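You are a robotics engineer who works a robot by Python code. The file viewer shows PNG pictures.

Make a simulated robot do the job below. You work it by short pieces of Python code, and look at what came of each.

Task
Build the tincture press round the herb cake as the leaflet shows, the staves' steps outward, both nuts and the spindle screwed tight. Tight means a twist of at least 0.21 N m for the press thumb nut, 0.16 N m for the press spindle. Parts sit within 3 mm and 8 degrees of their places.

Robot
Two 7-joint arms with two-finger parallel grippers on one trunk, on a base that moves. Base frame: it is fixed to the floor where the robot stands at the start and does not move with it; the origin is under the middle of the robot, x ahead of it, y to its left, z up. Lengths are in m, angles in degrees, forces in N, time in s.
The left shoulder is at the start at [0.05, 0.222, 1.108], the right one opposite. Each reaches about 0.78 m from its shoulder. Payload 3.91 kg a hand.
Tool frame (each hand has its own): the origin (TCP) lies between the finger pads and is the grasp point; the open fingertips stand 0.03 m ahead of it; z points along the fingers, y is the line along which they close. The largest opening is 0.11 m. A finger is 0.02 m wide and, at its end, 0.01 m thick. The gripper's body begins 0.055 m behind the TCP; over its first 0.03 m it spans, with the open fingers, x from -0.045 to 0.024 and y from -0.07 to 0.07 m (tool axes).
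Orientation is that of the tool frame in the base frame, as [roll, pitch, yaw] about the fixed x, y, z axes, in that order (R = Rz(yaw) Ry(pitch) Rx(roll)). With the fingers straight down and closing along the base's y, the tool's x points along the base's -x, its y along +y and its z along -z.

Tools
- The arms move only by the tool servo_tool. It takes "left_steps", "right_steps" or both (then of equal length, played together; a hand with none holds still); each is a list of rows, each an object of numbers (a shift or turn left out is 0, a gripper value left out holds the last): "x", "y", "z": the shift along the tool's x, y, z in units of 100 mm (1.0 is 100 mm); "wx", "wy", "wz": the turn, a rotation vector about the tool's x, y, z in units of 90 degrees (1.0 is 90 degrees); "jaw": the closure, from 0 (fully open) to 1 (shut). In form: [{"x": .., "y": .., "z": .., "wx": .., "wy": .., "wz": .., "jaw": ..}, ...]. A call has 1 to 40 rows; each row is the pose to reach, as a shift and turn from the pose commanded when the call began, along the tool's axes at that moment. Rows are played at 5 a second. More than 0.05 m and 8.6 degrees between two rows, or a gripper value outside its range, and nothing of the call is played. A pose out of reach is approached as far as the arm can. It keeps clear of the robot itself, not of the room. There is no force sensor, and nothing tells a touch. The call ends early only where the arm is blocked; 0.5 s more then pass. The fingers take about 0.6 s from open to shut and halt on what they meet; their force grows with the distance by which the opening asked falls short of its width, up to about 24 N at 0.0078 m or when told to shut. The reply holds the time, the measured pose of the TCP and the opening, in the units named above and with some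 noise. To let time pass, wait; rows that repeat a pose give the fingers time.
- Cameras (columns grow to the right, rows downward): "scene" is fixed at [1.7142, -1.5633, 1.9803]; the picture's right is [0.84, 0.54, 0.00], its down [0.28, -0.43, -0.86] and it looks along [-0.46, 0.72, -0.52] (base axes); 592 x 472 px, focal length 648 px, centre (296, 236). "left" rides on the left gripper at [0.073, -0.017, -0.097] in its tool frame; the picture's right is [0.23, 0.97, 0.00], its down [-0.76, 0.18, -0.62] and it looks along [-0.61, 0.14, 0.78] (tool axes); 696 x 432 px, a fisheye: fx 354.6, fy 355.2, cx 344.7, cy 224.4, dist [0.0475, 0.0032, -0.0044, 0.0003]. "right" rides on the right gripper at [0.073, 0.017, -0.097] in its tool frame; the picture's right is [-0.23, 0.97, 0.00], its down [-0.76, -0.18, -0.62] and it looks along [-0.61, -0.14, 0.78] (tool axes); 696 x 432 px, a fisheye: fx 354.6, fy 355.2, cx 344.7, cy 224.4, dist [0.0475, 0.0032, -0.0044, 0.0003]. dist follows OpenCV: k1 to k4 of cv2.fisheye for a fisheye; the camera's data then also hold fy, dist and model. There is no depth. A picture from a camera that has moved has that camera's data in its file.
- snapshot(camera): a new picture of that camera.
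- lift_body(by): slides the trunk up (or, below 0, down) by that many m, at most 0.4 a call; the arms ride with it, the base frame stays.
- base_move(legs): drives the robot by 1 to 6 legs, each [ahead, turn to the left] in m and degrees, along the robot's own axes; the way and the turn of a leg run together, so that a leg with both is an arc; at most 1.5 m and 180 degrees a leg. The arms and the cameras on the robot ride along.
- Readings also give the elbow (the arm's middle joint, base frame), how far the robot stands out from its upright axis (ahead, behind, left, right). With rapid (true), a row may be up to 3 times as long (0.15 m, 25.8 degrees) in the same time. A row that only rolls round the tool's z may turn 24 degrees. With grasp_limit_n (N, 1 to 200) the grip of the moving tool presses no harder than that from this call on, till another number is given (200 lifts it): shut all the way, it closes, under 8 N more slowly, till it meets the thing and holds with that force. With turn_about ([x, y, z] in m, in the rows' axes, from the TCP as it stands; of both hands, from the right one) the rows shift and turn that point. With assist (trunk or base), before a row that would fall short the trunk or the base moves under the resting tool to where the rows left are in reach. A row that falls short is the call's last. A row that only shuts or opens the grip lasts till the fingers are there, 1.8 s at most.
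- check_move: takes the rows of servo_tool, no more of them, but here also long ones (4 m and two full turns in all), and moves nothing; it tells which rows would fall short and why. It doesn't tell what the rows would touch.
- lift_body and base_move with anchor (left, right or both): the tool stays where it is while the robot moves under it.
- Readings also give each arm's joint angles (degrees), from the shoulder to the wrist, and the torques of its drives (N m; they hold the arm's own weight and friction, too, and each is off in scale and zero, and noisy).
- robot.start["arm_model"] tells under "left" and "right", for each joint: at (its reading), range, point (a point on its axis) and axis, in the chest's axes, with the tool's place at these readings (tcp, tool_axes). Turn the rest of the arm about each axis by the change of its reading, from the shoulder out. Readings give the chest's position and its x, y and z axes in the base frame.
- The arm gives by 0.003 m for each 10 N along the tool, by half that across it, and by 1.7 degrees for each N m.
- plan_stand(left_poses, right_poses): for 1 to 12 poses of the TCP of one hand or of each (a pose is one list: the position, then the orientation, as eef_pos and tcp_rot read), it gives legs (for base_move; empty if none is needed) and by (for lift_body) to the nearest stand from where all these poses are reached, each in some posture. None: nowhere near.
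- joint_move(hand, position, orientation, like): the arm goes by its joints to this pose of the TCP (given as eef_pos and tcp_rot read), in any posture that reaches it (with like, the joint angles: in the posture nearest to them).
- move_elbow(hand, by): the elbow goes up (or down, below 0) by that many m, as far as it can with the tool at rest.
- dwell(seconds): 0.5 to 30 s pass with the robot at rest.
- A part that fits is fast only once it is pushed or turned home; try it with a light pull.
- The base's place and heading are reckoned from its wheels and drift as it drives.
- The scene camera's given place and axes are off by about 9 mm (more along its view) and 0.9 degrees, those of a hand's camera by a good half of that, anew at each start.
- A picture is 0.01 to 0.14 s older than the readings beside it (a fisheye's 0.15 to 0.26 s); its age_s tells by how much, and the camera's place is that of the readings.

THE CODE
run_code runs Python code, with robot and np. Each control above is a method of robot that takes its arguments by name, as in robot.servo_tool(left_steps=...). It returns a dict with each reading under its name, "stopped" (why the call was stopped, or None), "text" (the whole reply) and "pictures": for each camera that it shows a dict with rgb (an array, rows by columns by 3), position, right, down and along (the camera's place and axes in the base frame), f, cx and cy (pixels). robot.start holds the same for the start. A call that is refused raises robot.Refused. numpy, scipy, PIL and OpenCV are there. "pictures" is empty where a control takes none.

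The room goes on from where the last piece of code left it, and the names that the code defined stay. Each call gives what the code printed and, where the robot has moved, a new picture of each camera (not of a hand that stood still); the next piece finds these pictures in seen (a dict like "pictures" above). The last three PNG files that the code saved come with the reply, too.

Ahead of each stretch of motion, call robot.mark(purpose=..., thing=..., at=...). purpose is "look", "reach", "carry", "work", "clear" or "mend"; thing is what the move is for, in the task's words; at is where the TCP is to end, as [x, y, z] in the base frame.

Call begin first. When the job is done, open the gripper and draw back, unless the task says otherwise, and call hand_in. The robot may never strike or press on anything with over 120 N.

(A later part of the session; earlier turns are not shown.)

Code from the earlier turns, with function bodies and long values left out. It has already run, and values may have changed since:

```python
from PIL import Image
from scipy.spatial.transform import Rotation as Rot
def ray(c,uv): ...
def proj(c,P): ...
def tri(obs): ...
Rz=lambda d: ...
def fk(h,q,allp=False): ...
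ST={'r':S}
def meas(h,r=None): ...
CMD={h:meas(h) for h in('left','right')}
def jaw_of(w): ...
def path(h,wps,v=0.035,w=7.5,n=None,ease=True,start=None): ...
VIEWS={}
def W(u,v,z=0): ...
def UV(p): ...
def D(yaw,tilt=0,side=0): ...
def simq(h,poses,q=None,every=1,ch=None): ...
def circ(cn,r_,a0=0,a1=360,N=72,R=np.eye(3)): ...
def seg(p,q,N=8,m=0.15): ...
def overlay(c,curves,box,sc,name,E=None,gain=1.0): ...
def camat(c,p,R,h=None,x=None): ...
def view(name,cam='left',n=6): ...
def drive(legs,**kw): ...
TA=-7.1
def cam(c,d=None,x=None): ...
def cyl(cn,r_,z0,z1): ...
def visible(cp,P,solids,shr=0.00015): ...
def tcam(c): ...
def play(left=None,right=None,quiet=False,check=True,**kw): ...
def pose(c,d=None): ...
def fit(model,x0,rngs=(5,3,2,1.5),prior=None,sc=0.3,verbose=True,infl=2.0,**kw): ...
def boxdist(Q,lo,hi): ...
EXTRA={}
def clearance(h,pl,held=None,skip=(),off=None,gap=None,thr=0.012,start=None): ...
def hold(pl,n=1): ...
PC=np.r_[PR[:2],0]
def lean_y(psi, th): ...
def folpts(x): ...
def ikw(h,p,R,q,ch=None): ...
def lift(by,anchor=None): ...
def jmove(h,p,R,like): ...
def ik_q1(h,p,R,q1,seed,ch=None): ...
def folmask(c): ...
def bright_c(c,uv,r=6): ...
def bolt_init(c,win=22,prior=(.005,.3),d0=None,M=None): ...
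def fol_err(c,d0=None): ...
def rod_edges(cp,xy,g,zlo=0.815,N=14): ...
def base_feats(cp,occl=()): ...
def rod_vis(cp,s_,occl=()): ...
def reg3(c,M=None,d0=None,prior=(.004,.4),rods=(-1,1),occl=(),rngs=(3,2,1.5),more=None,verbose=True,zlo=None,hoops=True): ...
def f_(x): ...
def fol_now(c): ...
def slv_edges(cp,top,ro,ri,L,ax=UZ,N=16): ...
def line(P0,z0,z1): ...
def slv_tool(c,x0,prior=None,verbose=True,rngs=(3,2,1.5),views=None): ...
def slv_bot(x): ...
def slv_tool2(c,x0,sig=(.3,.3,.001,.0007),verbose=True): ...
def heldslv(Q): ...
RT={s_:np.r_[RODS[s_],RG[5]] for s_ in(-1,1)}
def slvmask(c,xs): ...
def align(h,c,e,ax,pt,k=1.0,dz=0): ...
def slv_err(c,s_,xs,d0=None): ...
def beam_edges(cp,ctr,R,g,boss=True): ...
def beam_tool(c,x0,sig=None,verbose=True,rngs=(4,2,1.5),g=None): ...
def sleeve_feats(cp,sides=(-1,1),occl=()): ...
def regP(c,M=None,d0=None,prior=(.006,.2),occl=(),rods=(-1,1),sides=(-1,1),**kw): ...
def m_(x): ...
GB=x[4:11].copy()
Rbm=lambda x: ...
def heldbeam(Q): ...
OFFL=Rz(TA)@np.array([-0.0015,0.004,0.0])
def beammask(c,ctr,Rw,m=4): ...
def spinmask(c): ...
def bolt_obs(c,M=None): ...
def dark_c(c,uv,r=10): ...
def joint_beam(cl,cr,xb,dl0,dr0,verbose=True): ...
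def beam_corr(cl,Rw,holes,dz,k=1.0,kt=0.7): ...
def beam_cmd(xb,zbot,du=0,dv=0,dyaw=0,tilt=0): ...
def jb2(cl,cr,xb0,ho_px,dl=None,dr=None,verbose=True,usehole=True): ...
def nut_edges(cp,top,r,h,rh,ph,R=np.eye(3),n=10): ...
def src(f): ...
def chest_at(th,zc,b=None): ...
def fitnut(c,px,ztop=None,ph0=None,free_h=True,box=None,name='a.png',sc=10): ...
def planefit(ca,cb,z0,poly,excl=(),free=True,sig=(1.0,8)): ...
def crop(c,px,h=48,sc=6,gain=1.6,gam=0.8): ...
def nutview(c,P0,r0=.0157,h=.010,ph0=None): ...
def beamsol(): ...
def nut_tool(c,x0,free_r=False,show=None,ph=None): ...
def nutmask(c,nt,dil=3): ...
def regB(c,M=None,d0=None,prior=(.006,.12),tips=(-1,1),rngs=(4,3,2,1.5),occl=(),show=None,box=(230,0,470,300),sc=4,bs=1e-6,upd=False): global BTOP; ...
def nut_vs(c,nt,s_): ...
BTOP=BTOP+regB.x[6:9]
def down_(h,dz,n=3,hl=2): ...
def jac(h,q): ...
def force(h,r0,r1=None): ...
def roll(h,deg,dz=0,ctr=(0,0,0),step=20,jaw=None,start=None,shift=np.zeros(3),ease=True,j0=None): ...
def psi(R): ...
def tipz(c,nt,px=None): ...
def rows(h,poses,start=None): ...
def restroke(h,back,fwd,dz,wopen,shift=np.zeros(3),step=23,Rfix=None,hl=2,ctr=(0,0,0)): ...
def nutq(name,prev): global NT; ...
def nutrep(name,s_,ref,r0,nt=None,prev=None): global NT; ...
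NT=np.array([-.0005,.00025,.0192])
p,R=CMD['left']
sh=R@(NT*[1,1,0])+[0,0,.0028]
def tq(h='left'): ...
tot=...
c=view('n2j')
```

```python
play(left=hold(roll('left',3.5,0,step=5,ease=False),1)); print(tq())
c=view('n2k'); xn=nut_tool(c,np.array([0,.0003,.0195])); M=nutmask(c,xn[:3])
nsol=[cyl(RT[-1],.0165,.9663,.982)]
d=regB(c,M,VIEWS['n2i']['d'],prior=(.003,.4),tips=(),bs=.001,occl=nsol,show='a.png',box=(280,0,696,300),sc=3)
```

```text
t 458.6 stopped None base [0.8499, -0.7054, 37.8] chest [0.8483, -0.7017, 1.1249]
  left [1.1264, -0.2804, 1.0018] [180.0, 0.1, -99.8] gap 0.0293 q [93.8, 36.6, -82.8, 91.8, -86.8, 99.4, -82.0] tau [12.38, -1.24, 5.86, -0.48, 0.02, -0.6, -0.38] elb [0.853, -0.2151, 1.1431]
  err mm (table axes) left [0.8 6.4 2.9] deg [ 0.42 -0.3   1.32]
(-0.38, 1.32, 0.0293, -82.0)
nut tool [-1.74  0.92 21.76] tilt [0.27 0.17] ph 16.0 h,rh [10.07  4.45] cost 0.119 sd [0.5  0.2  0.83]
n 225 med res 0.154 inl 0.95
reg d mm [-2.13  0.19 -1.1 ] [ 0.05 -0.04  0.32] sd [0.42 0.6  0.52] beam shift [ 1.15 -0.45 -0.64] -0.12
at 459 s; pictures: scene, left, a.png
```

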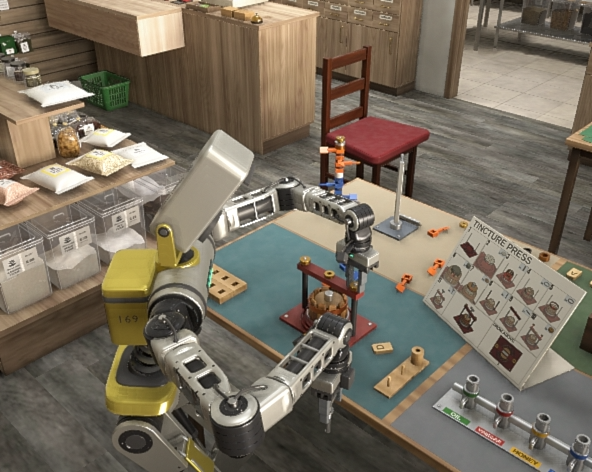

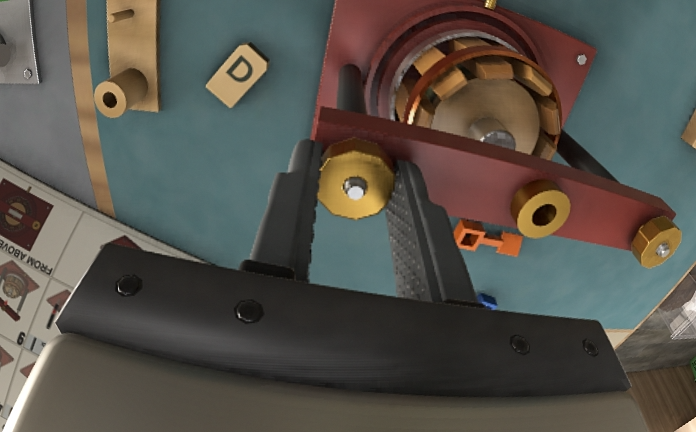

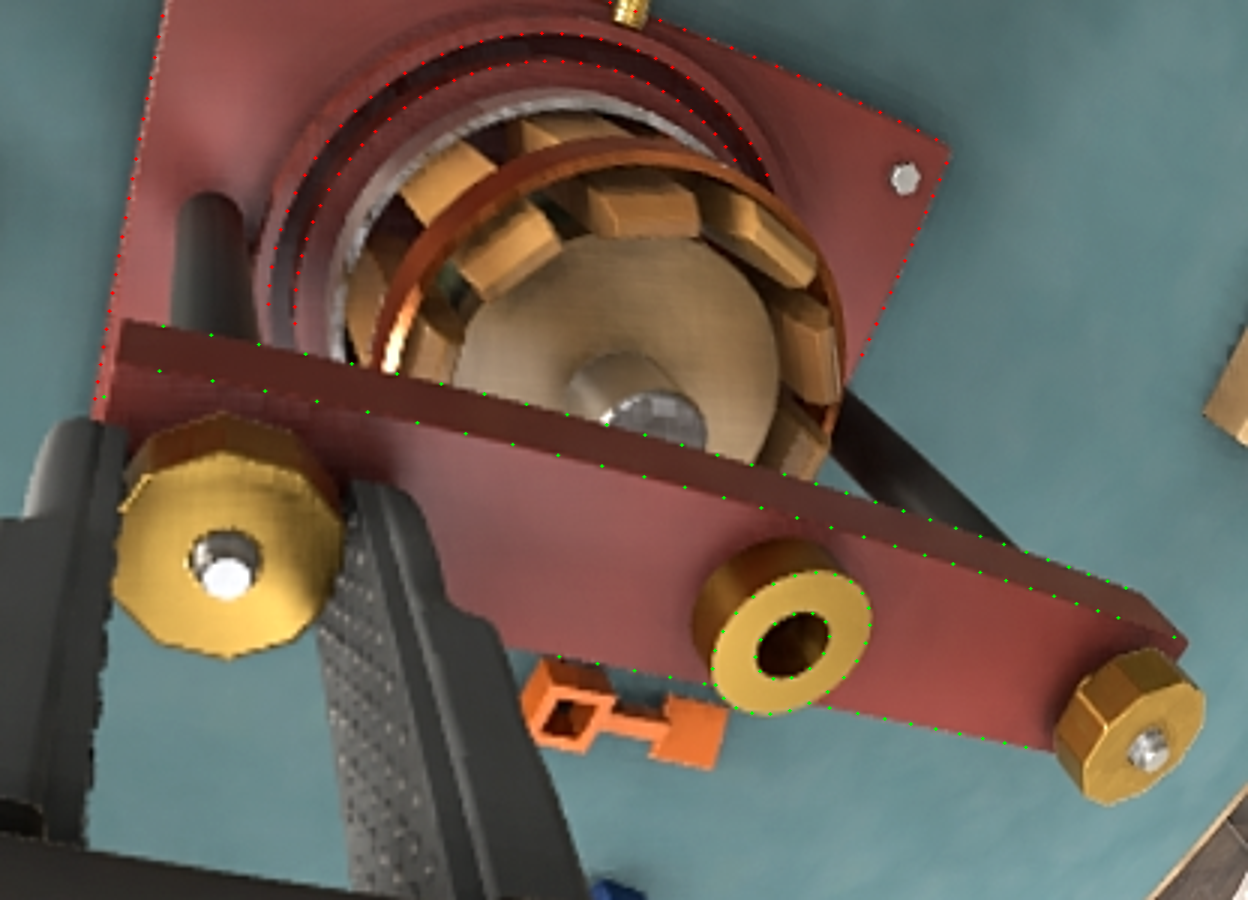

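```python
for n in('s1L','s1M','s2L','s2M','p1','p4'):
    c=VIEWS[n]; p,R=c['cmd']; print(n,c['cam'],UV(p)[0].round(3),'psi',round(psi(R)),'z axis',(R[:,2]@Rz(TA)).round(2),c['r'][c['cam']+'_joint angles'])
ch=chest_at(76,1.207); qr=np.array(ST['r']['right_joint angles']); ql=np.array(ST['r']['left_joint angles'])
print('right now',UV(CMD['right'][0]),psi(CMD['right'][1]))
for z in(1.10,1.02):
    for ps in(52,110): q,e,ea=ikw('right',np.r_[PC[:2],z],D(ps),qr,ch); print(z,ps,np.round(q),round(e,1),UV(ch[1]@fk('right',q,True)[2][3]+ch[0]).round(2))
def preview(p,R,h,pts):
    c=dict(VIEWS['n2k' if h=='left' else 'p4']); cc=camat(c,p,R); return np.round(proj(cc,np.array(pts))),UV(cc['position'])[0].round(3)
pts=[np.r_[PC[:2],z] for z in(.907,.9765,1.02,1.08)]
for u,v,z,ps,le in((.385,.06,1.02,42,-25),(.37,.09,1.02,33,-25),(.36,.10,1.03,30,-30),(.35,.15,1.04,30,-25)):
    p=W(u,v,z); R=lean_y(ps,le); q,e,ea=ikw('left',p,R,ql,ch); print(np.round(q),round(e,1),round(ea,1),*preview(p,R,'left',pts))
Image.fromarray(np.hstack([VIEWS['s2L']['rgb'],VIEWS['p4']['rgb']]).astype(np.uint8)).save('a.png')
```

```text
s1L left [0.265 0.14  1.04 ] psi 295 z axis [-0. -0. -1.] [84.6, 62.6, -78.5, 124.9, -88.2, 96.6, 98.9]
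s1M left [0.265 0.14  1.04 ] psi 295 z axis [-0. -0. -1.] [84.6, 62.7, -78.5, 125.0, -88.2, 96.5, 98.8]
s2L left [0.265 0.14  1.04 ] psi 295 z axis [-0. -0. -1.] [84.4, 62.7, -78.6, 125.0, -88.5, 96.3, 98.8]
s2M left [0.265 0.14  1.04 ] psi 295 z axis [-0. -0. -1.] [84.2, 62.7, -78.7, 125.1, -88.7, 96.1, 98.8]
p1 right [0.844 0.233 0.908] psi 87 z axis [ 0.  0. -1.] [81.8, 38.5, -98.3, 58.1, -88.5, 75.2, -169.0]
p4 right [0.745 0.07  1.06 ] psi 52 z axis [ 0.  0. -1.] [101.4, 62.6, -94.7, 118.0, -82.9, 92.3, -98.2]
right now [[ 0.8704 -0.1693  0.975 ]] 17.99999999999997
1.1 52 [102.  14. -91.  79. -79.  94. -90.] 0.0 [[0.77 0.   1.27]]
1.1 110 [ 100.   14.  -89.   79.  -81.   95. -148.] 0.0 [[0.77 0.01 1.26]]
1.02 52 [ 94.  14. -95.  81. -86.  87. -89.] 0.0 [[0.77 0.01 1.22]]
1.02 110 [  93.   14.  -94.   81.  -86.   87. -147.] 0.0 [[0.77 0.01 1.22]]
[  96.   48.  -99.  142. -108.   73. -118.] 19.4 4.9 [[305. 214.]
 [294. 279.]
 [287. 324.]
 [277. 390.]] [ 0.322 -0.024  1.078]
[  89.   60.  -93.  142. -108.   69. -138.] 5.6 1.4 [[306. 212.]
 [295. 277.]
 [288. 323.]
 [278. 390.]] [0.294 0.017 1.078]
[  90.   67.  -93.  142. -106.   63. -147.] 7.1 1.8 [[309. 185.]
 [298. 248.]
 [290. 292.]
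 [280. 357.]] [0.277 0.028 1.079]
[  86.   65.  -84.  133. -100.   70. -157.] 0.0 0.0 [[262. 180.]
 [246. 243.]
 [236. 288.]
 [222. 356.]] [0.271 0.081 1.098]
at 459 s; pictures: a.png
```

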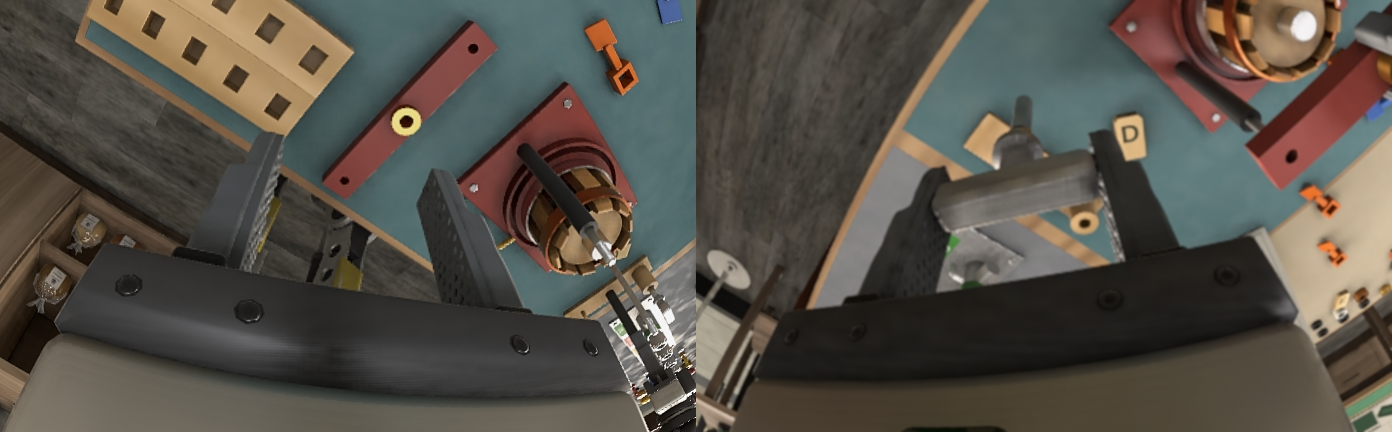

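```python
pts=[np.r_[PC[:2],z] for z in(.907,.9765,1.02,1.06)]+[W(.5545,.1,.81),W(.44,.28,.81)]
def sidelean(ps,a): return D(ps)@Rot.from_rotvec([np.radians(a),0,0]).as_matrix()
for u,v,z,ps,a in((.32,.22,1.087,105,0),(.32,.22,1.087,105,20),(.33,.22,1.06,100,25),(.33,.20,1.05,95,25),(.34,.19,1.04,95,30),(.34,.22,1.05,105,30)):
    p=W(u,v,z); R=sidelean(ps,a); q,e,ea=ikw('left',p,R,ql,ch); pv=preview(p,R,'left',pts); print((u,v,z,ps,a),(R[:,2]@Rz(TA)).round(2),np.round(q),round(e,1),round(ea,1),pv[0].tolist(),pv[1])
```

```text
(0.32, 0.22, 1.087, 105, 0) [ 0.  0. -1.] [ 94.  49. -81. 103. -85. 100. -96.] 0.0 0.0 [[97.0, -58.0], [36.0, -58.0], [-15.0, -54.0], [-73.0, -45.0], [191.0, -145.0], [222.0, 55.0]] [0.358 0.159 1.184]
(0.32, 0.22, 1.087, 105, 20) [ 0.33  0.09 -0.94] [  88.   61.  -76.  111.  -83.   82. -101.] 0.0 0.0 [[211.0, -53.0], [152.0, -59.0], [105.0, -61.0], [52.0, -60.0], [306.0, -123.0], [318.0, 66.0]] [0.325 0.15  1.185]
(0.33, 0.22, 1.06, 100, 25) [ 0.42  0.07 -0.91] [  83.   62.  -77.  111.  -83.   74. -108.] 0.0 0.0 [[216.0, -28.0], [151.0, -31.0], [99.0, -29.0], [42.0, -25.0], [313.0, -108.0], [339.0, 89.0]] [0.32  0.148 1.156]
(0.33, 0.2, 1.05, 95, 25) [ 0.42  0.04 -0.91] [  82.   64.  -77.  115.  -82.   73. -112.] 0.0 0.0 [[198.0, 14.0], [133.0, 21.0], [81.0, 29.0], [27.0, 41.0], [287.0, -77.0], [330.0, 118.0]] [0.314 0.129 1.146]
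(0.34, 0.19, 1.04, 95, 30) [ 0.5   0.04 -0.87] [  79.   66.  -78.  118.  -82.   66. -112.] 0.0 0.0 [[220.0, 30.0], [153.0, 37.0], [101.0, 45.0], [45.0, 57.0], [313.0, -62.0], [351.0, 137.0]] [0.316 0.119 1.134]
(0.34, 0.22, 1.05, 105, 30) [ 0.48  0.13 -0.87] [  81.   64.  -78.  114.  -86.   66. -102.] 0.0 0.0 [[250.0, -43.0], [182.0, -51.0], [126.0, -55.0], [65.0, -54.0], [359.0, -116.0], [364.0, 91.0]] [0.328 0.145 1.144]
at 459 s; pictures: none, as the robot has not moved
```

```python
EXTRA['nutE']=(np.vstack([circ(np.r_[RT[1][:2],z],r_,N=24)[0] for z in(.972,.982) for r_ in(.008,.016)]),0.)
p,R=CMD['left']; robot.mark(purpose='clear',thing='press thumb nut',at=[float(v) for v in p+[0,0,.085]])
play(left=[(p,R,jaw_of(.05))],quiet=True)
lift(0.085)
robot.mark(purpose='carry',thing='press spindle',at=[float(v) for v in np.r_[PC[:2],1.095]])
drive([[0,31.6]])
print(UV(CMD['left'][0]),psi(CMD['left'][1]),UV(CMD['right'][0]),psi(CMD['right'][1]))
```

```text
left meas-cmd [2.4 5.  1.5]
right meas-cmd [-0.1  5.9 -1.4]
t 460.7 stopped None base [0.8499, -0.7054, 37.8] chest [0.8501, -0.7028, 1.2054]
  left [1.1273, -0.2816, 1.0854] [179.9, 0.1, -100.8] gap 0.0501 q [95.0, 36.5, -84.0, 91.6, -85.8, 99.0, -83.1] tau [12.84, 0.22, 5.52, -1.27, 0.05, -0.02, 0.05] elb [0.849, -0.2171, 1.2296]
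  right [1.3049, -0.6643, 1.0586] [-180.0, 0.1, -168.5] gap 0.06 q [100.7, 62.5, -93.7, 118.0, -83.0, 92.7, -98.2] tau [9.94, -1.57, 6.3, -0.9, 0.14, 0.09, -0.01] elb [1.3016, -0.9527, 1.2324]
left cmd-meas [2.4 2.2 3. ] [ 0.54 -0.2   0.32]
right cmd-meas [-0.4  0.9  0.2] [0.22 0.06 0.12]
t 462.9 stopped None base [0.849, -0.7018, 68.7] chest [0.8497, -0.7026, 1.2054]
  left [0.8723, -0.1991, 1.0869] [-179.9, 0.1, -69.9] gap 0.0501 q [95.1, 36.5, -83.9, 91.5, -85.7, 99.1, -83.1] tau [12.32, 0.1, 5.29, -1.17, -0.07, -0.13, 0.02] elb [0.6023, -0.2825, 1.2303]
  right [1.2211, -0.437, 1.0602] [179.8, 0.1, -137.6] gap 0.06 q [100.8, 62.5, -93.6, 117.9, -83.0, 92.8, -98.2] tau [9.57, -1.49, 6.03, -0.81, 0.02, 0.05, 0.02] elb [1.366, -0.684, 1.2338]
table coords [ 0.4211 -0.2533 75.3202]
[[0.3841 0.2463 1.0839]] 116.40080085309931 [[0.7606 0.0518 1.06  ]] 48.89999999999998
at 463 s; pictures: scene, right, left
```

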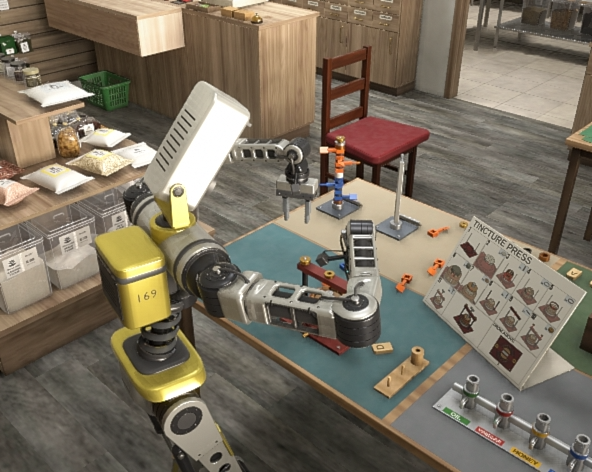

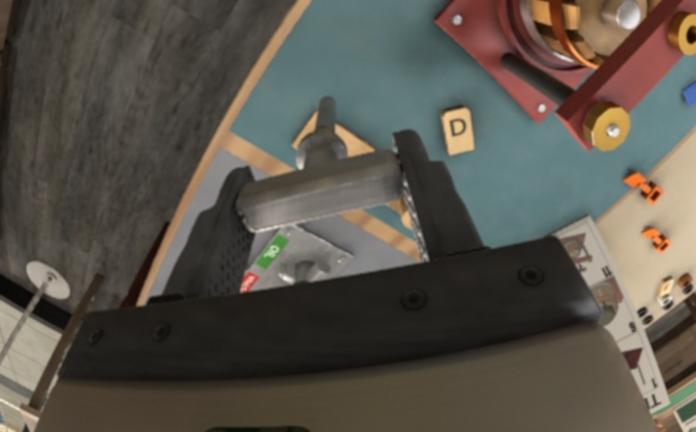

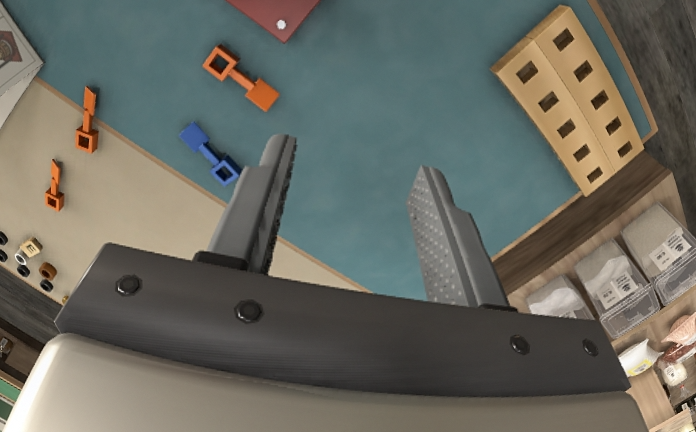

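```python
c=view('sp0','right'); ct=tcam(c)
for px in((326.5,98.5),(326,104)):
    d=ray(ct,px)[0]; t=(0-ct['position'][0])/d[0]; print(px,np.round((ct['position']+t*d)*1000,1))
Image.fromarray(crop(c,(322,160),90,5,1.7,.85)).save('a.png')
PSS=126; OFR=Rz(TA)@np.array([-.0047,.0015,.0005]); RS=D(PSS)
tS=np.r_[BTOP[:2],1.105]-OFR-RS@np.array([0,-.002,0])
plr=hold(path('right',[(W(.70,.092,1.095),D(72),None),(W(.62,.15,1.11),D(102),None),(tS,RS,None,0.9)],v=0.035,w=8),2)
pll=hold(path('left',[(W(.335,.18,1.04),sidelean(78,28),None)],v=0.03,w=7),2)
sp=lambda Q:np.minimum(boxdist(Q,[-.007,-.009,.03],[.007,.005,.112]),boxdist(Q,[-.012,-.032,.005],[.012,.03,.04]))
clearance('right',plr,held=sp,off=OFR,gap=.06,thr=.04); simq('right',plr,every=4); clearance('left',pll,off=OFFL,thr=.08); simq('left',pll,every=3)
```

```text
(326.5, 98.5) [  0.   -2.3 122.7]
(326, 104) [  0.   -2.3 111.9]
Traceback (most recent call last):
  File "code245", line 11, in <module>
    clearance('right',plr,held=sp,off=OFR,gap=.06,thr=.04); simq('right',plr,every=4); clearance('left',pll,off=OFFL,thr=.08); simq('left',pll,every=3)
    ~~~~~~~~~^^^^^^^^^^^^^^^^^^^^^^^^^^^^^^^^^^^^^^^^^^^^^
  File "code71", line 23, in clearance
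    b=min(ds,key=ds.get)
ValueError: The truth value of an array with more than one element is ambiguous. Use a.any() or a.all()
at 463 s; pictures: a.png
```

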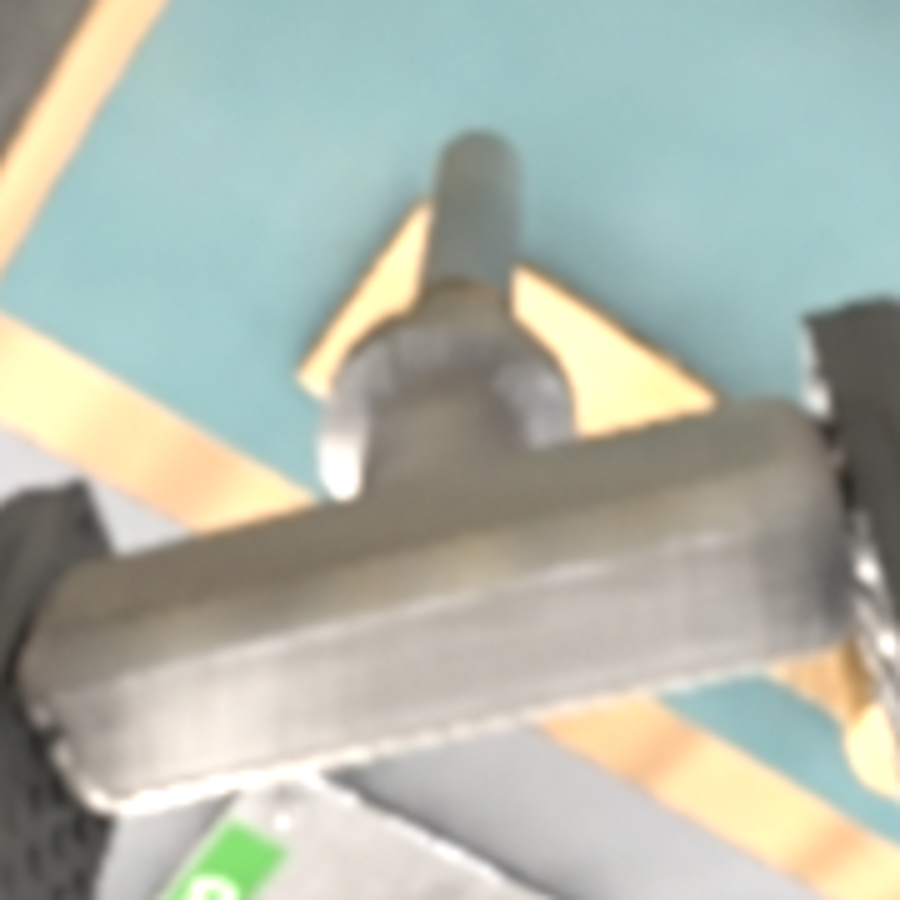

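```python
tS=np.r_[BTOP[:2],1.112]-OFR-RS@np.array([0,-.002,0])
plr=hold(path('right',[(W(.70,.092,1.10),D(72),None),(W(.62,.15,1.118),D(102),None),(tS,RS,None,0.9)],v=0.035,w=8),2)
sp=lambda Q:min(boxdist(Q,[-.007,-.009,.03],[.007,.005,.118]).min(),boxdist(Q,[-.012,-.032,.005],[.012,.03,.04]).min())
a=clearance('right',plr,held=sp,off=OFR,gap=.06,thr=.04); q=simq('right',plr,every=4); b=clearance('left',pll,off=OFFL,thr=.08); simq('left',pll,every=3)
assert a>.012 and b>.02
play(left=pll,right=plr)
cr=view('sp1','right'); cl=view('sq1','left')
```

```text
rows 14 clearance: {'beam': (17.4, 'held', 11), 'nutE': (33.9, 'held', 7)}
0 [ 101.   60.  -93.  117.  -82.   94. -100.] err 0.0 0.0 elbow uv [ 0.93 -0.17  1.24]
4 [ 103.   40.  -89.  105.  -77.   97. -122.] err 0.0 0.0 elbow uv [ 0.88 -0.08  1.26]
8 [ 102.   22.  -87.   89.  -79.   97. -149.] err 0.0 0.0 elbow uv [ 0.81 -0.02  1.27]
12 [ 101.   14.  -88.   80.  -80.   97. -164.] err 0.0 0.0 elbow uv [0.77 0.   1.26]
13 [ 101.   14.  -88.   80.  -80.   97. -164.] err 0.0 0.0 elbow uv [0.77 0.   1.26]
rows 11 clearance: {'nutW': (76.5, 'f-', 4)}
0 [ 94.  39. -83.  95. -85.  97. -86.] err 0.0 0.0 elbow uv [0.11 0.13 1.22]
3 [  88.   51.  -79.  107.  -83.   87. -101.] err 0.0 0.0 elbow uv [0.06 0.1  1.2 ]
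6 [  81.   62.  -76.  113.  -78.   77. -122.] err 0.0 0.0 elbow uv [0.01 0.06 1.19]
9 [  78.   65.  -76.  115.  -75.   74. -130.] err 0.0 0.0 elbow uv [0.   0.05 1.18]
10 [  78.   65.  -76.  115.  -75.   74. -130.] err 0.0 0.0 elbow uv [0.   0.05 1.18]
t 465.8 stopped None base [0.849, -0.7018, 68.7] chest [0.8482, -0.7018, 1.2074]
  left [0.8147, -0.2595, 1.0431] [-152.4, 0.5, -107.9] gap 0.0501 q [77.5, 64.7, -74.6, 115.0, -76.6, 73.7, -129.1] tau [8.78, 1.45, 5.35, -0.54, 0.2, -0.43, 0.04] elb [0.4677, -0.3482, 1.179]
  right [1.0362, -0.2712, 1.1116] [-179.7, 0.3, -60.5] gap 0.06 q [100.3, 13.8, -86.6, 80.0, -81.5, 97.2, -163.6] tau [14.25, 1.08, 6.3, -0.55, 0.0, 0.0, 0.05] elb [1.2281, -0.4859, 1.2601]
  err mm (table axes) left [1.  2.1 3.1] deg [0.57 0.29 0.72]
  err mm (table axes) right [-0.   0.7  0.1] deg [ 0.42 -0.07  0.12]
at 466 s; pictures: scene, right, left
```

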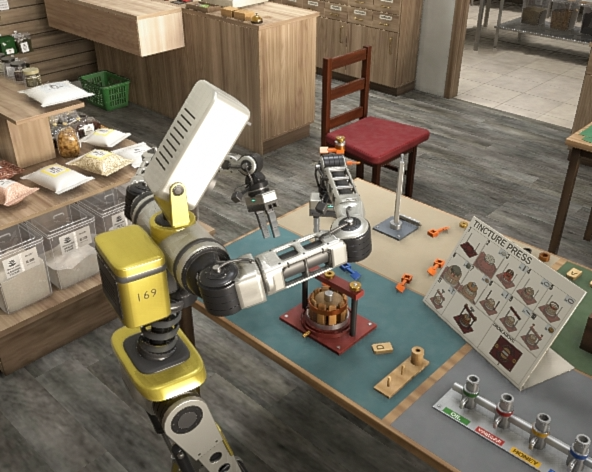

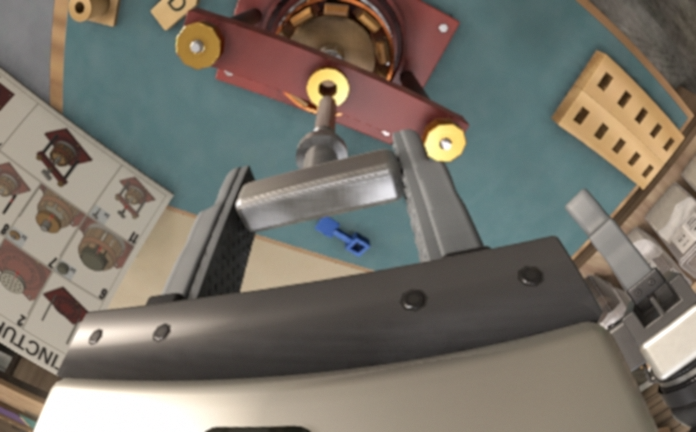

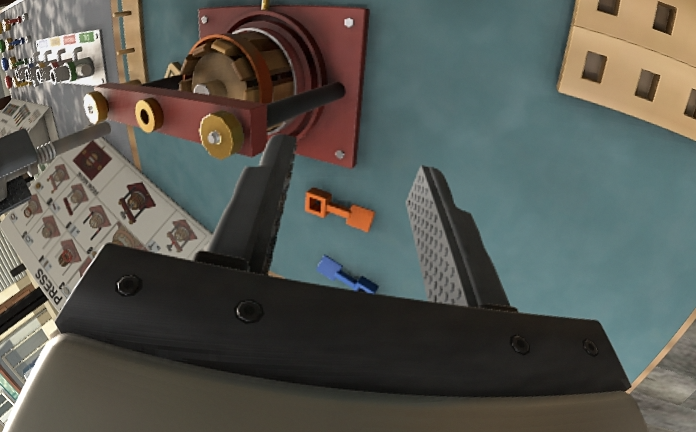

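```python
NS=[cyl(RT[s_],.0165,.9663,.982) for s_ in(-1,1)]
d0=bolt_init(cl,18,(.006,.2),VIEWS['n2i']['d']*0); dl=regB(cl,None,d0,prior=(.006,.25),tips=(-1,1),bs=.0007,occl=NS,show='a.png',box=(0,0,400,220),sc=4)
Ms=spinmask(cr); d0=bolt_init(cr,18,(.006,.2),np.zeros(6),Ms); dr=regB(cr,Ms,d0,prior=(.006,.25),tips=(-1,1),bs=.0007,occl=NS,show='b.png',box=(160,0,490,200),sc=4)
Image.fromarray(crop(cl,(95,135),95,6,1.7,.85)).save('c.png')
```

```text
bolts [[348.0, 22.0], [339.0, 154.0], [203.0, 19.0]] res [[-0.5, -0.6], [0.5, 0.2], [0.2, 0.4]] d [-4.9  1.  -0.5] [-0.01  0.05  0.26]
n 285 med res 0.203 inl 0.81
reg d mm [-3.64  1.   -0.08] [ 0.05 -0.02  0.13] sd [0.33 0.36 0.29] beam shift [-0.2  -0.38 -0.26] -0.16
bolts [[443.0, 28.0], [228.0, 73.0]] res [[-0.1, -0.5], [0.2, 0.6]] d [-4.6  0.7 -0.3] [0.02 0.   0.19]
n 213 med res 0.23 inl 0.77
reg d mm [-4.1   1.03  1.01] [ 0.14 -0.07  0.19] sd [0.4  0.28 0.38] beam shift [ 0.51 -0.1   0.01] -0.28
at 466 s; pictures: a.png, b.png, c.png
```

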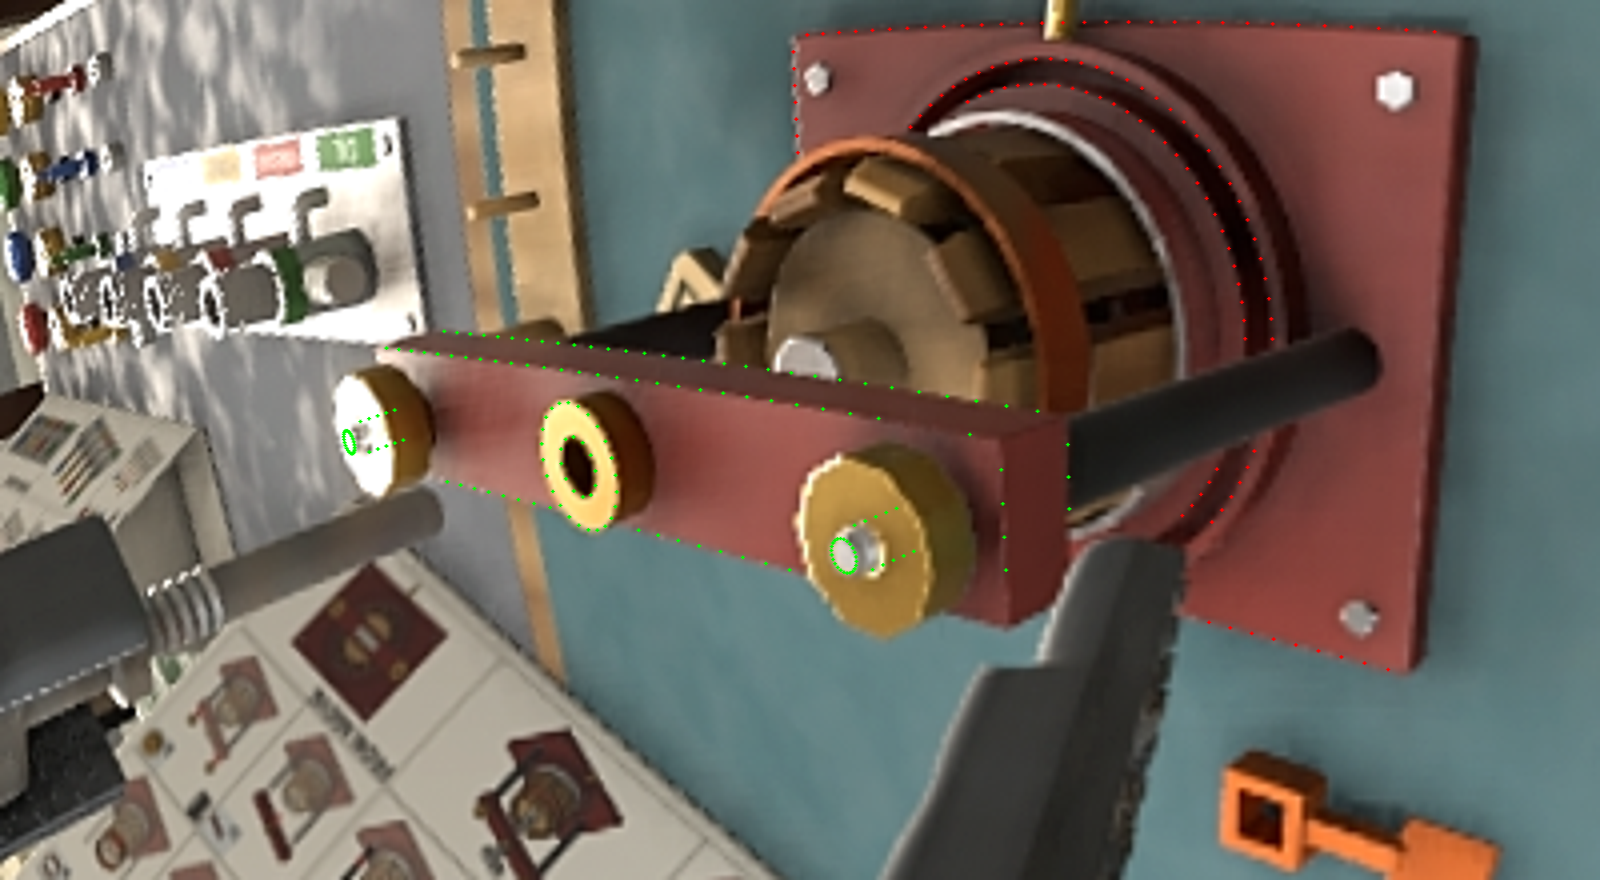

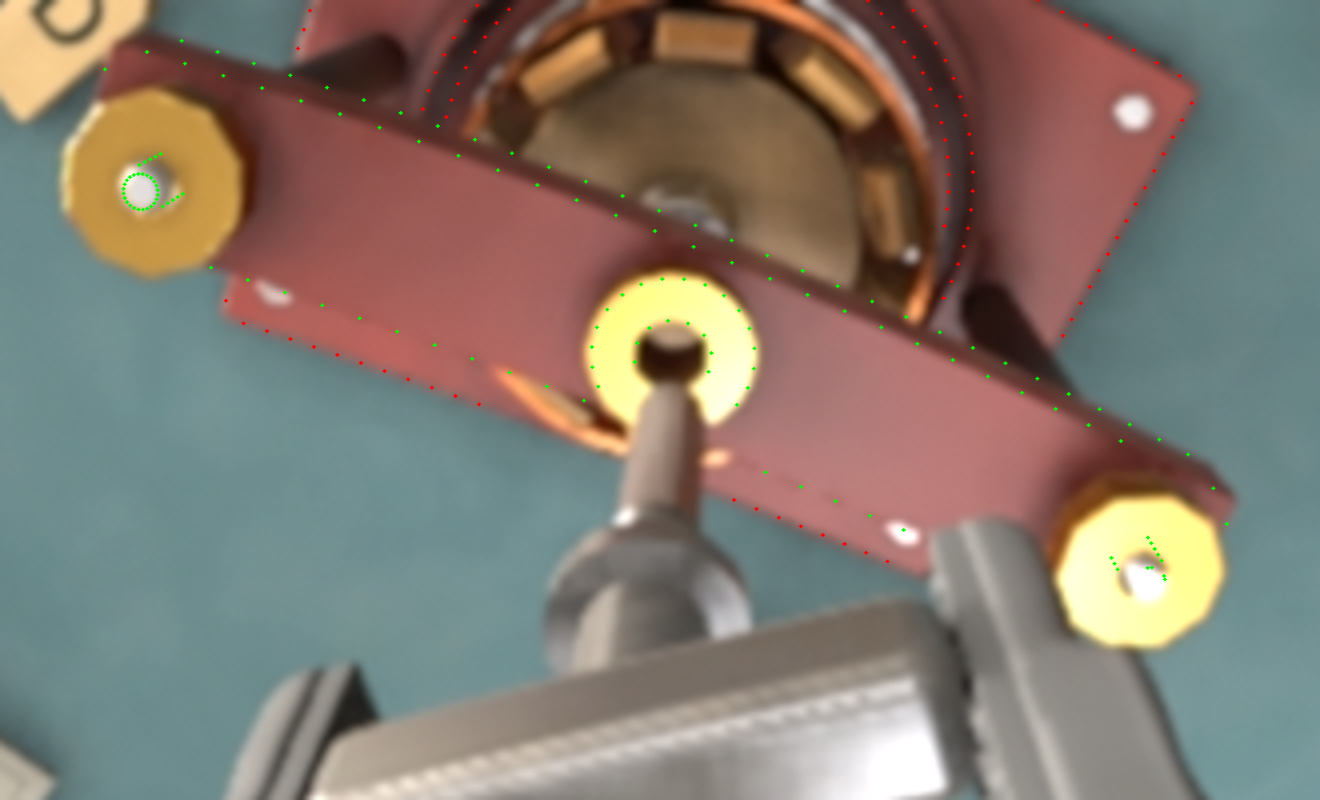

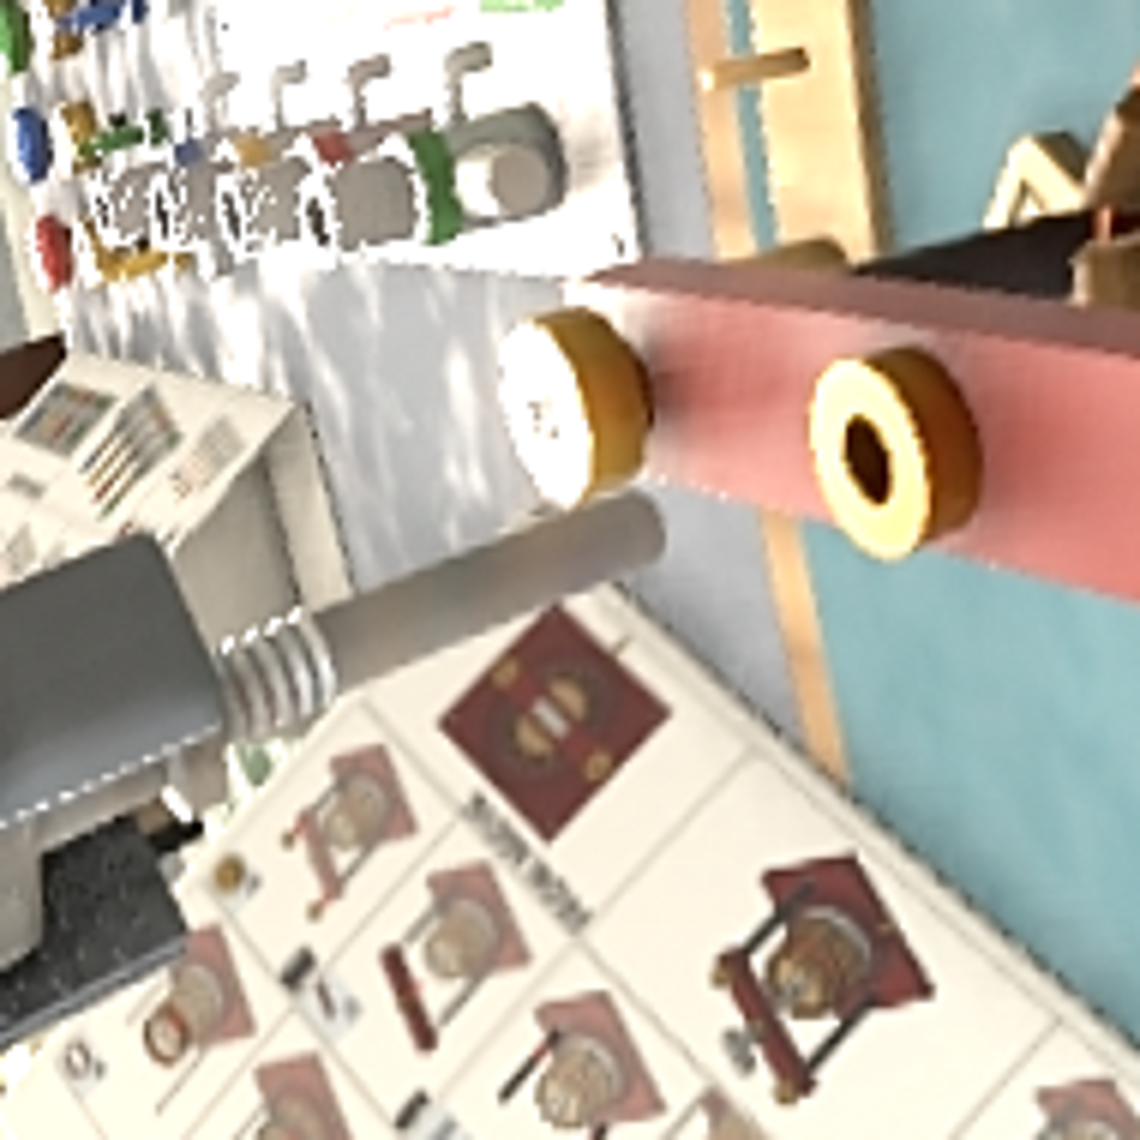

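```python
def shaft_edges(cp,tip,ax,r_,l0=.003,l1=.045,n=14,end=True):
    v=cp-tip; h_=v-ax*(v@ax); dd=np.linalg.norm(h_); e1=h_/dd; e2=np.cross(ax,e1); da=np.arccos(min(r_/dd,1)); Ps=[];Ts=[]
    for s_ in(-1,1):
        q=tip+r_*(np.cos(da)*e1+s_*np.sin(da)*e2); p,t=seg(q+ax*l0,q+ax*l1,n,0.0); Ps.append(p);Ts.append(t)
    if end:
        a=np.radians(np.linspace(-55,55,9)); Ps.append(tip+r_*(np.outer(np.cos(a),e1)+np.outer(np.sin(a),e2))); Ts.append(np.outer(-np.sin(a),e1)+np.outer(np.cos(a),e2))
    return np.vstack(Ps),np.vstack(Ts)
def axv(a,b): v=Rz(TA)@np.array([np.tan(np.radians(a)),np.tan(np.radians(b)),1]); return v/np.linalg.norm(v)
def nomask(c): cc=dict(cam(c)); cc.pop('mask',None); return cc
def fitshaft(cl,cr,tip0,l1=(.045,.045),show=True,rngs=(4,3,2,1.5),tp=1.0):
    CL,CR=nomask(cl),nomask(cr); pR,RR=pose(cr); t0=-RR[:,2]@Rz(TA); t0=np.degrees(t0[:2]/t0[2])
    def model(x): return [(cc,*shaft_edges(cc['position'],x[:3],axv(x[3],x[4]),x[5+i],l1=l1[i])) for i,cc in enumerate((CL,CR))]
    x=fit(model,[*tip0,*t0,.005,.005],rngs=rngs,prior=lambda x:[(x[3]-t0[0])/tp,(x[4]-t0[1])/tp],thr=2.5)
    print('tip',UV(x[:3])[0].round(4),'tilt',x[3:5].round(2),'tool tilt',t0.round(2),'r',np.round(x[5:]*1000,2),'sd',np.round(fit.sd[:3]*1000,2),fit.sd[3:5].round(2),'| tool',np.round((x[:3]-pR)@RR*1000,2),'axis in tool',np.round(np.degrees(-axv(x[3],x[4])@RR),2)[:2])
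    if show:
        ims=[]
        for cc,P,T in model(x):
            u,v=np.round(proj(cc,x[:3])[0]).astype(int); ims.append(overlay(cc,[P],(u-60,v-45,u+55,v+45),8,None,gain=1.4))
        Image.fromarray(np.hstack(ims)).save('a.png')
    return x
def fitboss(c,z=None):
    cc=nomask(c); B0=BTOP+[0,0,GB[5]]
    def model(x):
        P1,T1=circ(B0+[x[0],x[1],0],x[2],N=36); P2,T2=circ(B0+[x[0],x[1],0],x[3],N=24); P,T=np.vstack([P1,P2]),np.vstack([T1,T2])
        return [(cc,P[k],T[k])]
    P=np.vstack([circ(B0,.0137,N=36)[0],circ(B0,.0062,N=24)[0]]); k=visible(cc['position'],P,[SPSOL],shr=-.0015)
    x=fit(model,[0,0,.0137,.0062],rngs=(3,2,1.5),verbose=False); print(c['cam'],'boss',np.round(np.r_[x[:2],0]@Rz(TA)*1000,2)[:2],np.round(x[2:]*1000,2)); return B0+[x[0],x[1],0]
tip0,res=tri([(cam(cl),(107.5,127)),(cam(cr),(327.4,104))]); print(UV(tip0),res)
xs=fitshaft(cl,cr,tip0); SPSOL=cyl(xs[:3],.0055,xs[2],xs[2]+.07)
Bl=fitboss(cl); Br=fitboss(cr); B,res=tri([(cam(cl),proj(cam(cl),Bl)[0]),(cam(cr),proj(cam(cr),Br)[0])]); print('boss',UV(B).round(4),res,'tip-boss',np.round((xs[:3]-B)@Rz(TA)*1000,2))
```

```text
[[0.555  0.1956 1.011 ]] [array([-0. ,  0.5]), array([ 0.2, -0.7])]
n 67 med res 0.142 inl 0.85
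tip [0.5549 0.1959 1.0109] tilt [ 0.39 -0.52] tool tilt [-0.12 -0.55] r [5.   5.08] sd [0.19 0.19 0.21] [0.39 0.36] | tool [  3.28  -0.13 101.72] axis in tool [-0.27  0.44]
left boss [-0.74 -0.65] [13.85  6.25]
right boss [ 0.91 -0.26] [14.1   6.06]
boss [[0.5552 0.1979 0.9756]] [array([-0. ,  0.1]), array([ 0. , -0.1])] tip-boss [-0.27 -2.01 35.21]
at 466 s; pictures: a.png
```

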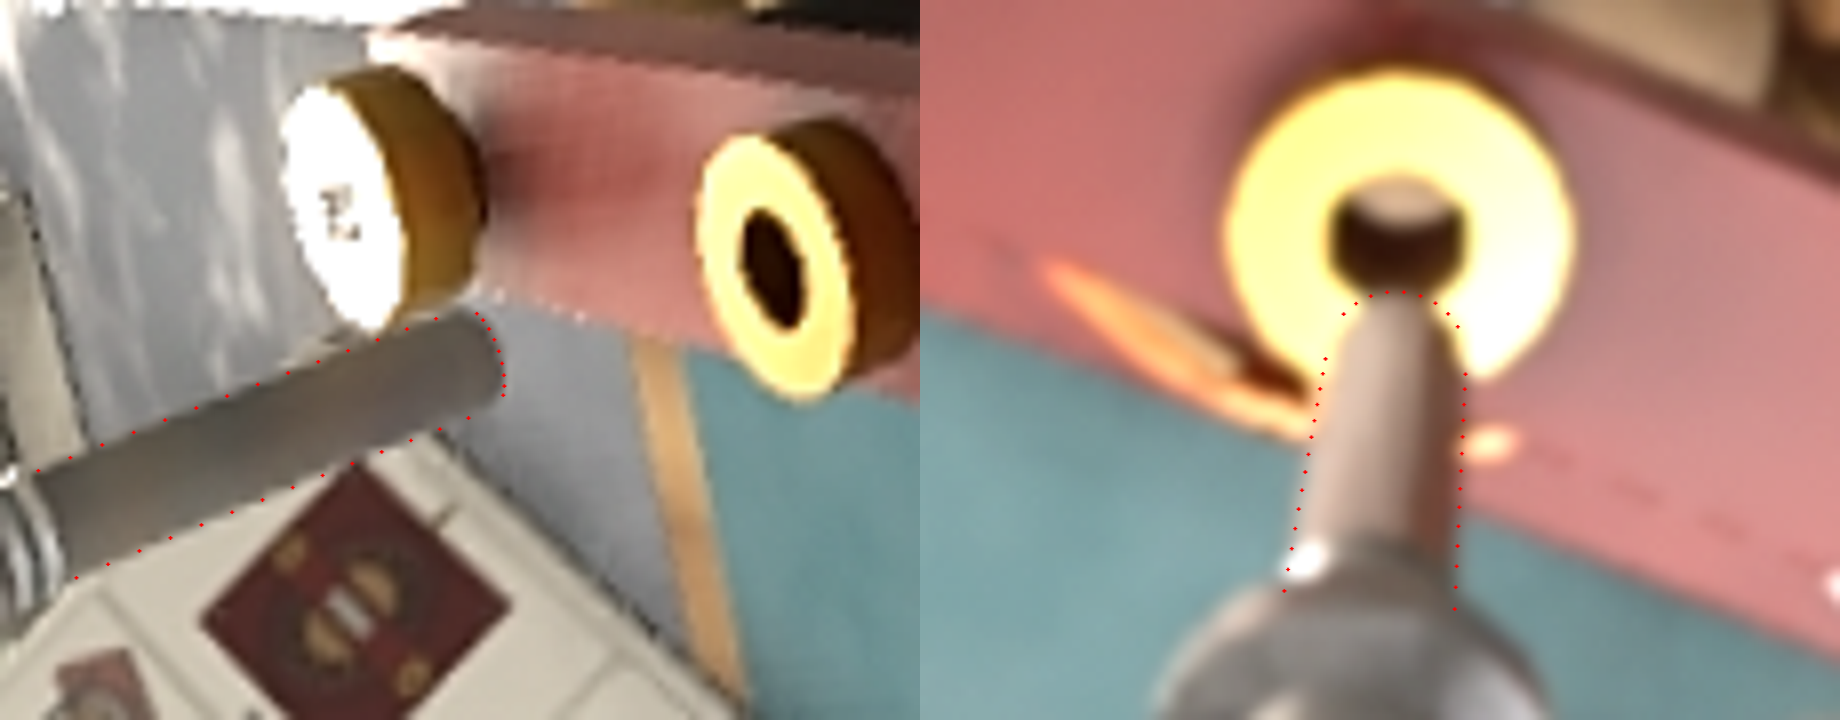

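```python
BOSS=B.copy(); e=xs[:3]-B; ax=axv(xs[3]*.6,xs[4])
pc,Rc=align('right',cr,e,ax,xs[:3],1.0,0.031); print(np.round((pc-CMD['right'][0])@Rz(TA)*1000,1))
play(right=hold(path('right',[(pc,Rc,None)],n=5),2))
def spinmeas(nr,nl,pr,pl_,tip_tool,l1=(.045,.045),fitb=True):
    global SPSOL
    cr=view(nr,'right'); cl=view(nl,'left'); Ms=spinmask(cr)
    dr=regB(cr,Ms,VIEWS[pr]['d'],prior=(.006,.25),tips=(),bs=.0005,occl=NS)
    pR,RR=pose(cr); tip0=pR+RR@tip_tool; SPSOL=cyl(tip0,.0065,tip0[2],tip0[2]+.07)
    dl=regB(cl,None,VIEWS[pl_]['d'],prior=(.006,.25),tips=(),bs=.0005,occl=NS+[SPSOL])
    xs=fitshaft(cl,cr,tip0,l1); SPSOL=cyl(xs[:3],.0055,xs[2],xs[2]+.07)
    Bl=fitboss(cl); Br=fitboss(cr); B,res=tri([(cam(cl),proj(cam(cl),Bl)[0]),(cam(cr),proj(cam(cr),Br)[0])]); print('boss',UV(B).round(4),res,'tip-boss',np.round((xs[:3]-B)@Rz(TA)*1000,2),'true-cmd',np.round((pR-cr['cmd'][0])@Rz(TA)*1000,1))
    return cr,cl,xs,B
TT=np.array([.00328,-.00013,.1017])
cr,cl,xs,B=spinmeas('sp2','sq2','sp1','sq1',TT)
```

```text
[ -0.1   2.9 -31. ]
t 467.3 stopped None base [0.849, -0.7018, 68.7] chest [0.8483, -0.7018, 1.2074]
  right [1.0358, -0.2677, 1.0811] [179.9, -0.6, -60.5] gap 0.06 q [97.3, 13.4, -88.4, 79.7, -83.4, 95.1, -163.9] tau [14.38, -0.08, 6.4, -0.83, 0.05, 0.12, -0.04] elb [1.2278, -0.4816, 1.2466]
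  err mm (table axes) right [-0.7  1.2  0.6] deg [-0.03 -0.04  0.12]
n 162 med res 0.225 inl 0.8
reg d mm [-4.71  1.5   0.11] [ 0.04 -0.08  0.19] sd [0.65 0.66 0.43] beam shift [0.37 0.09 0.03] -0.19
n 211 med res 0.216 inl 0.84
reg d mm [-3.37  1.37  0.24] [-0.08  0.09  0.16] sd [0.47 0.82 0.74] beam shift [-0.03 -0.14 -0.14] -0.16
n 65 med res 0.182 inl 0.89
tip [0.555  0.1971 0.9752] tilt [0.04 0.9 ] tool tilt [-0.41  0.49] r [4.94 4.96] sd [0.25 0.18 0.28] [0.45 0.4 ] | tool [  3.56   0.07 106.03] axis in tool [0.06 0.61]
left boss [-0.42 -0.36] [13.83  6.22]
right boss [0.7  0.06] [14.08  6.2 ]
boss [[0.555  0.1981 0.976 ]] [array([-0. ,  0.2]), array([ 0.1, -0.2])] tip-boss [ 0.03 -1.07 -0.78] true-cmd [-5.1  2.6  0.7]
at 467 s; pictures: scene, right, a.png
```

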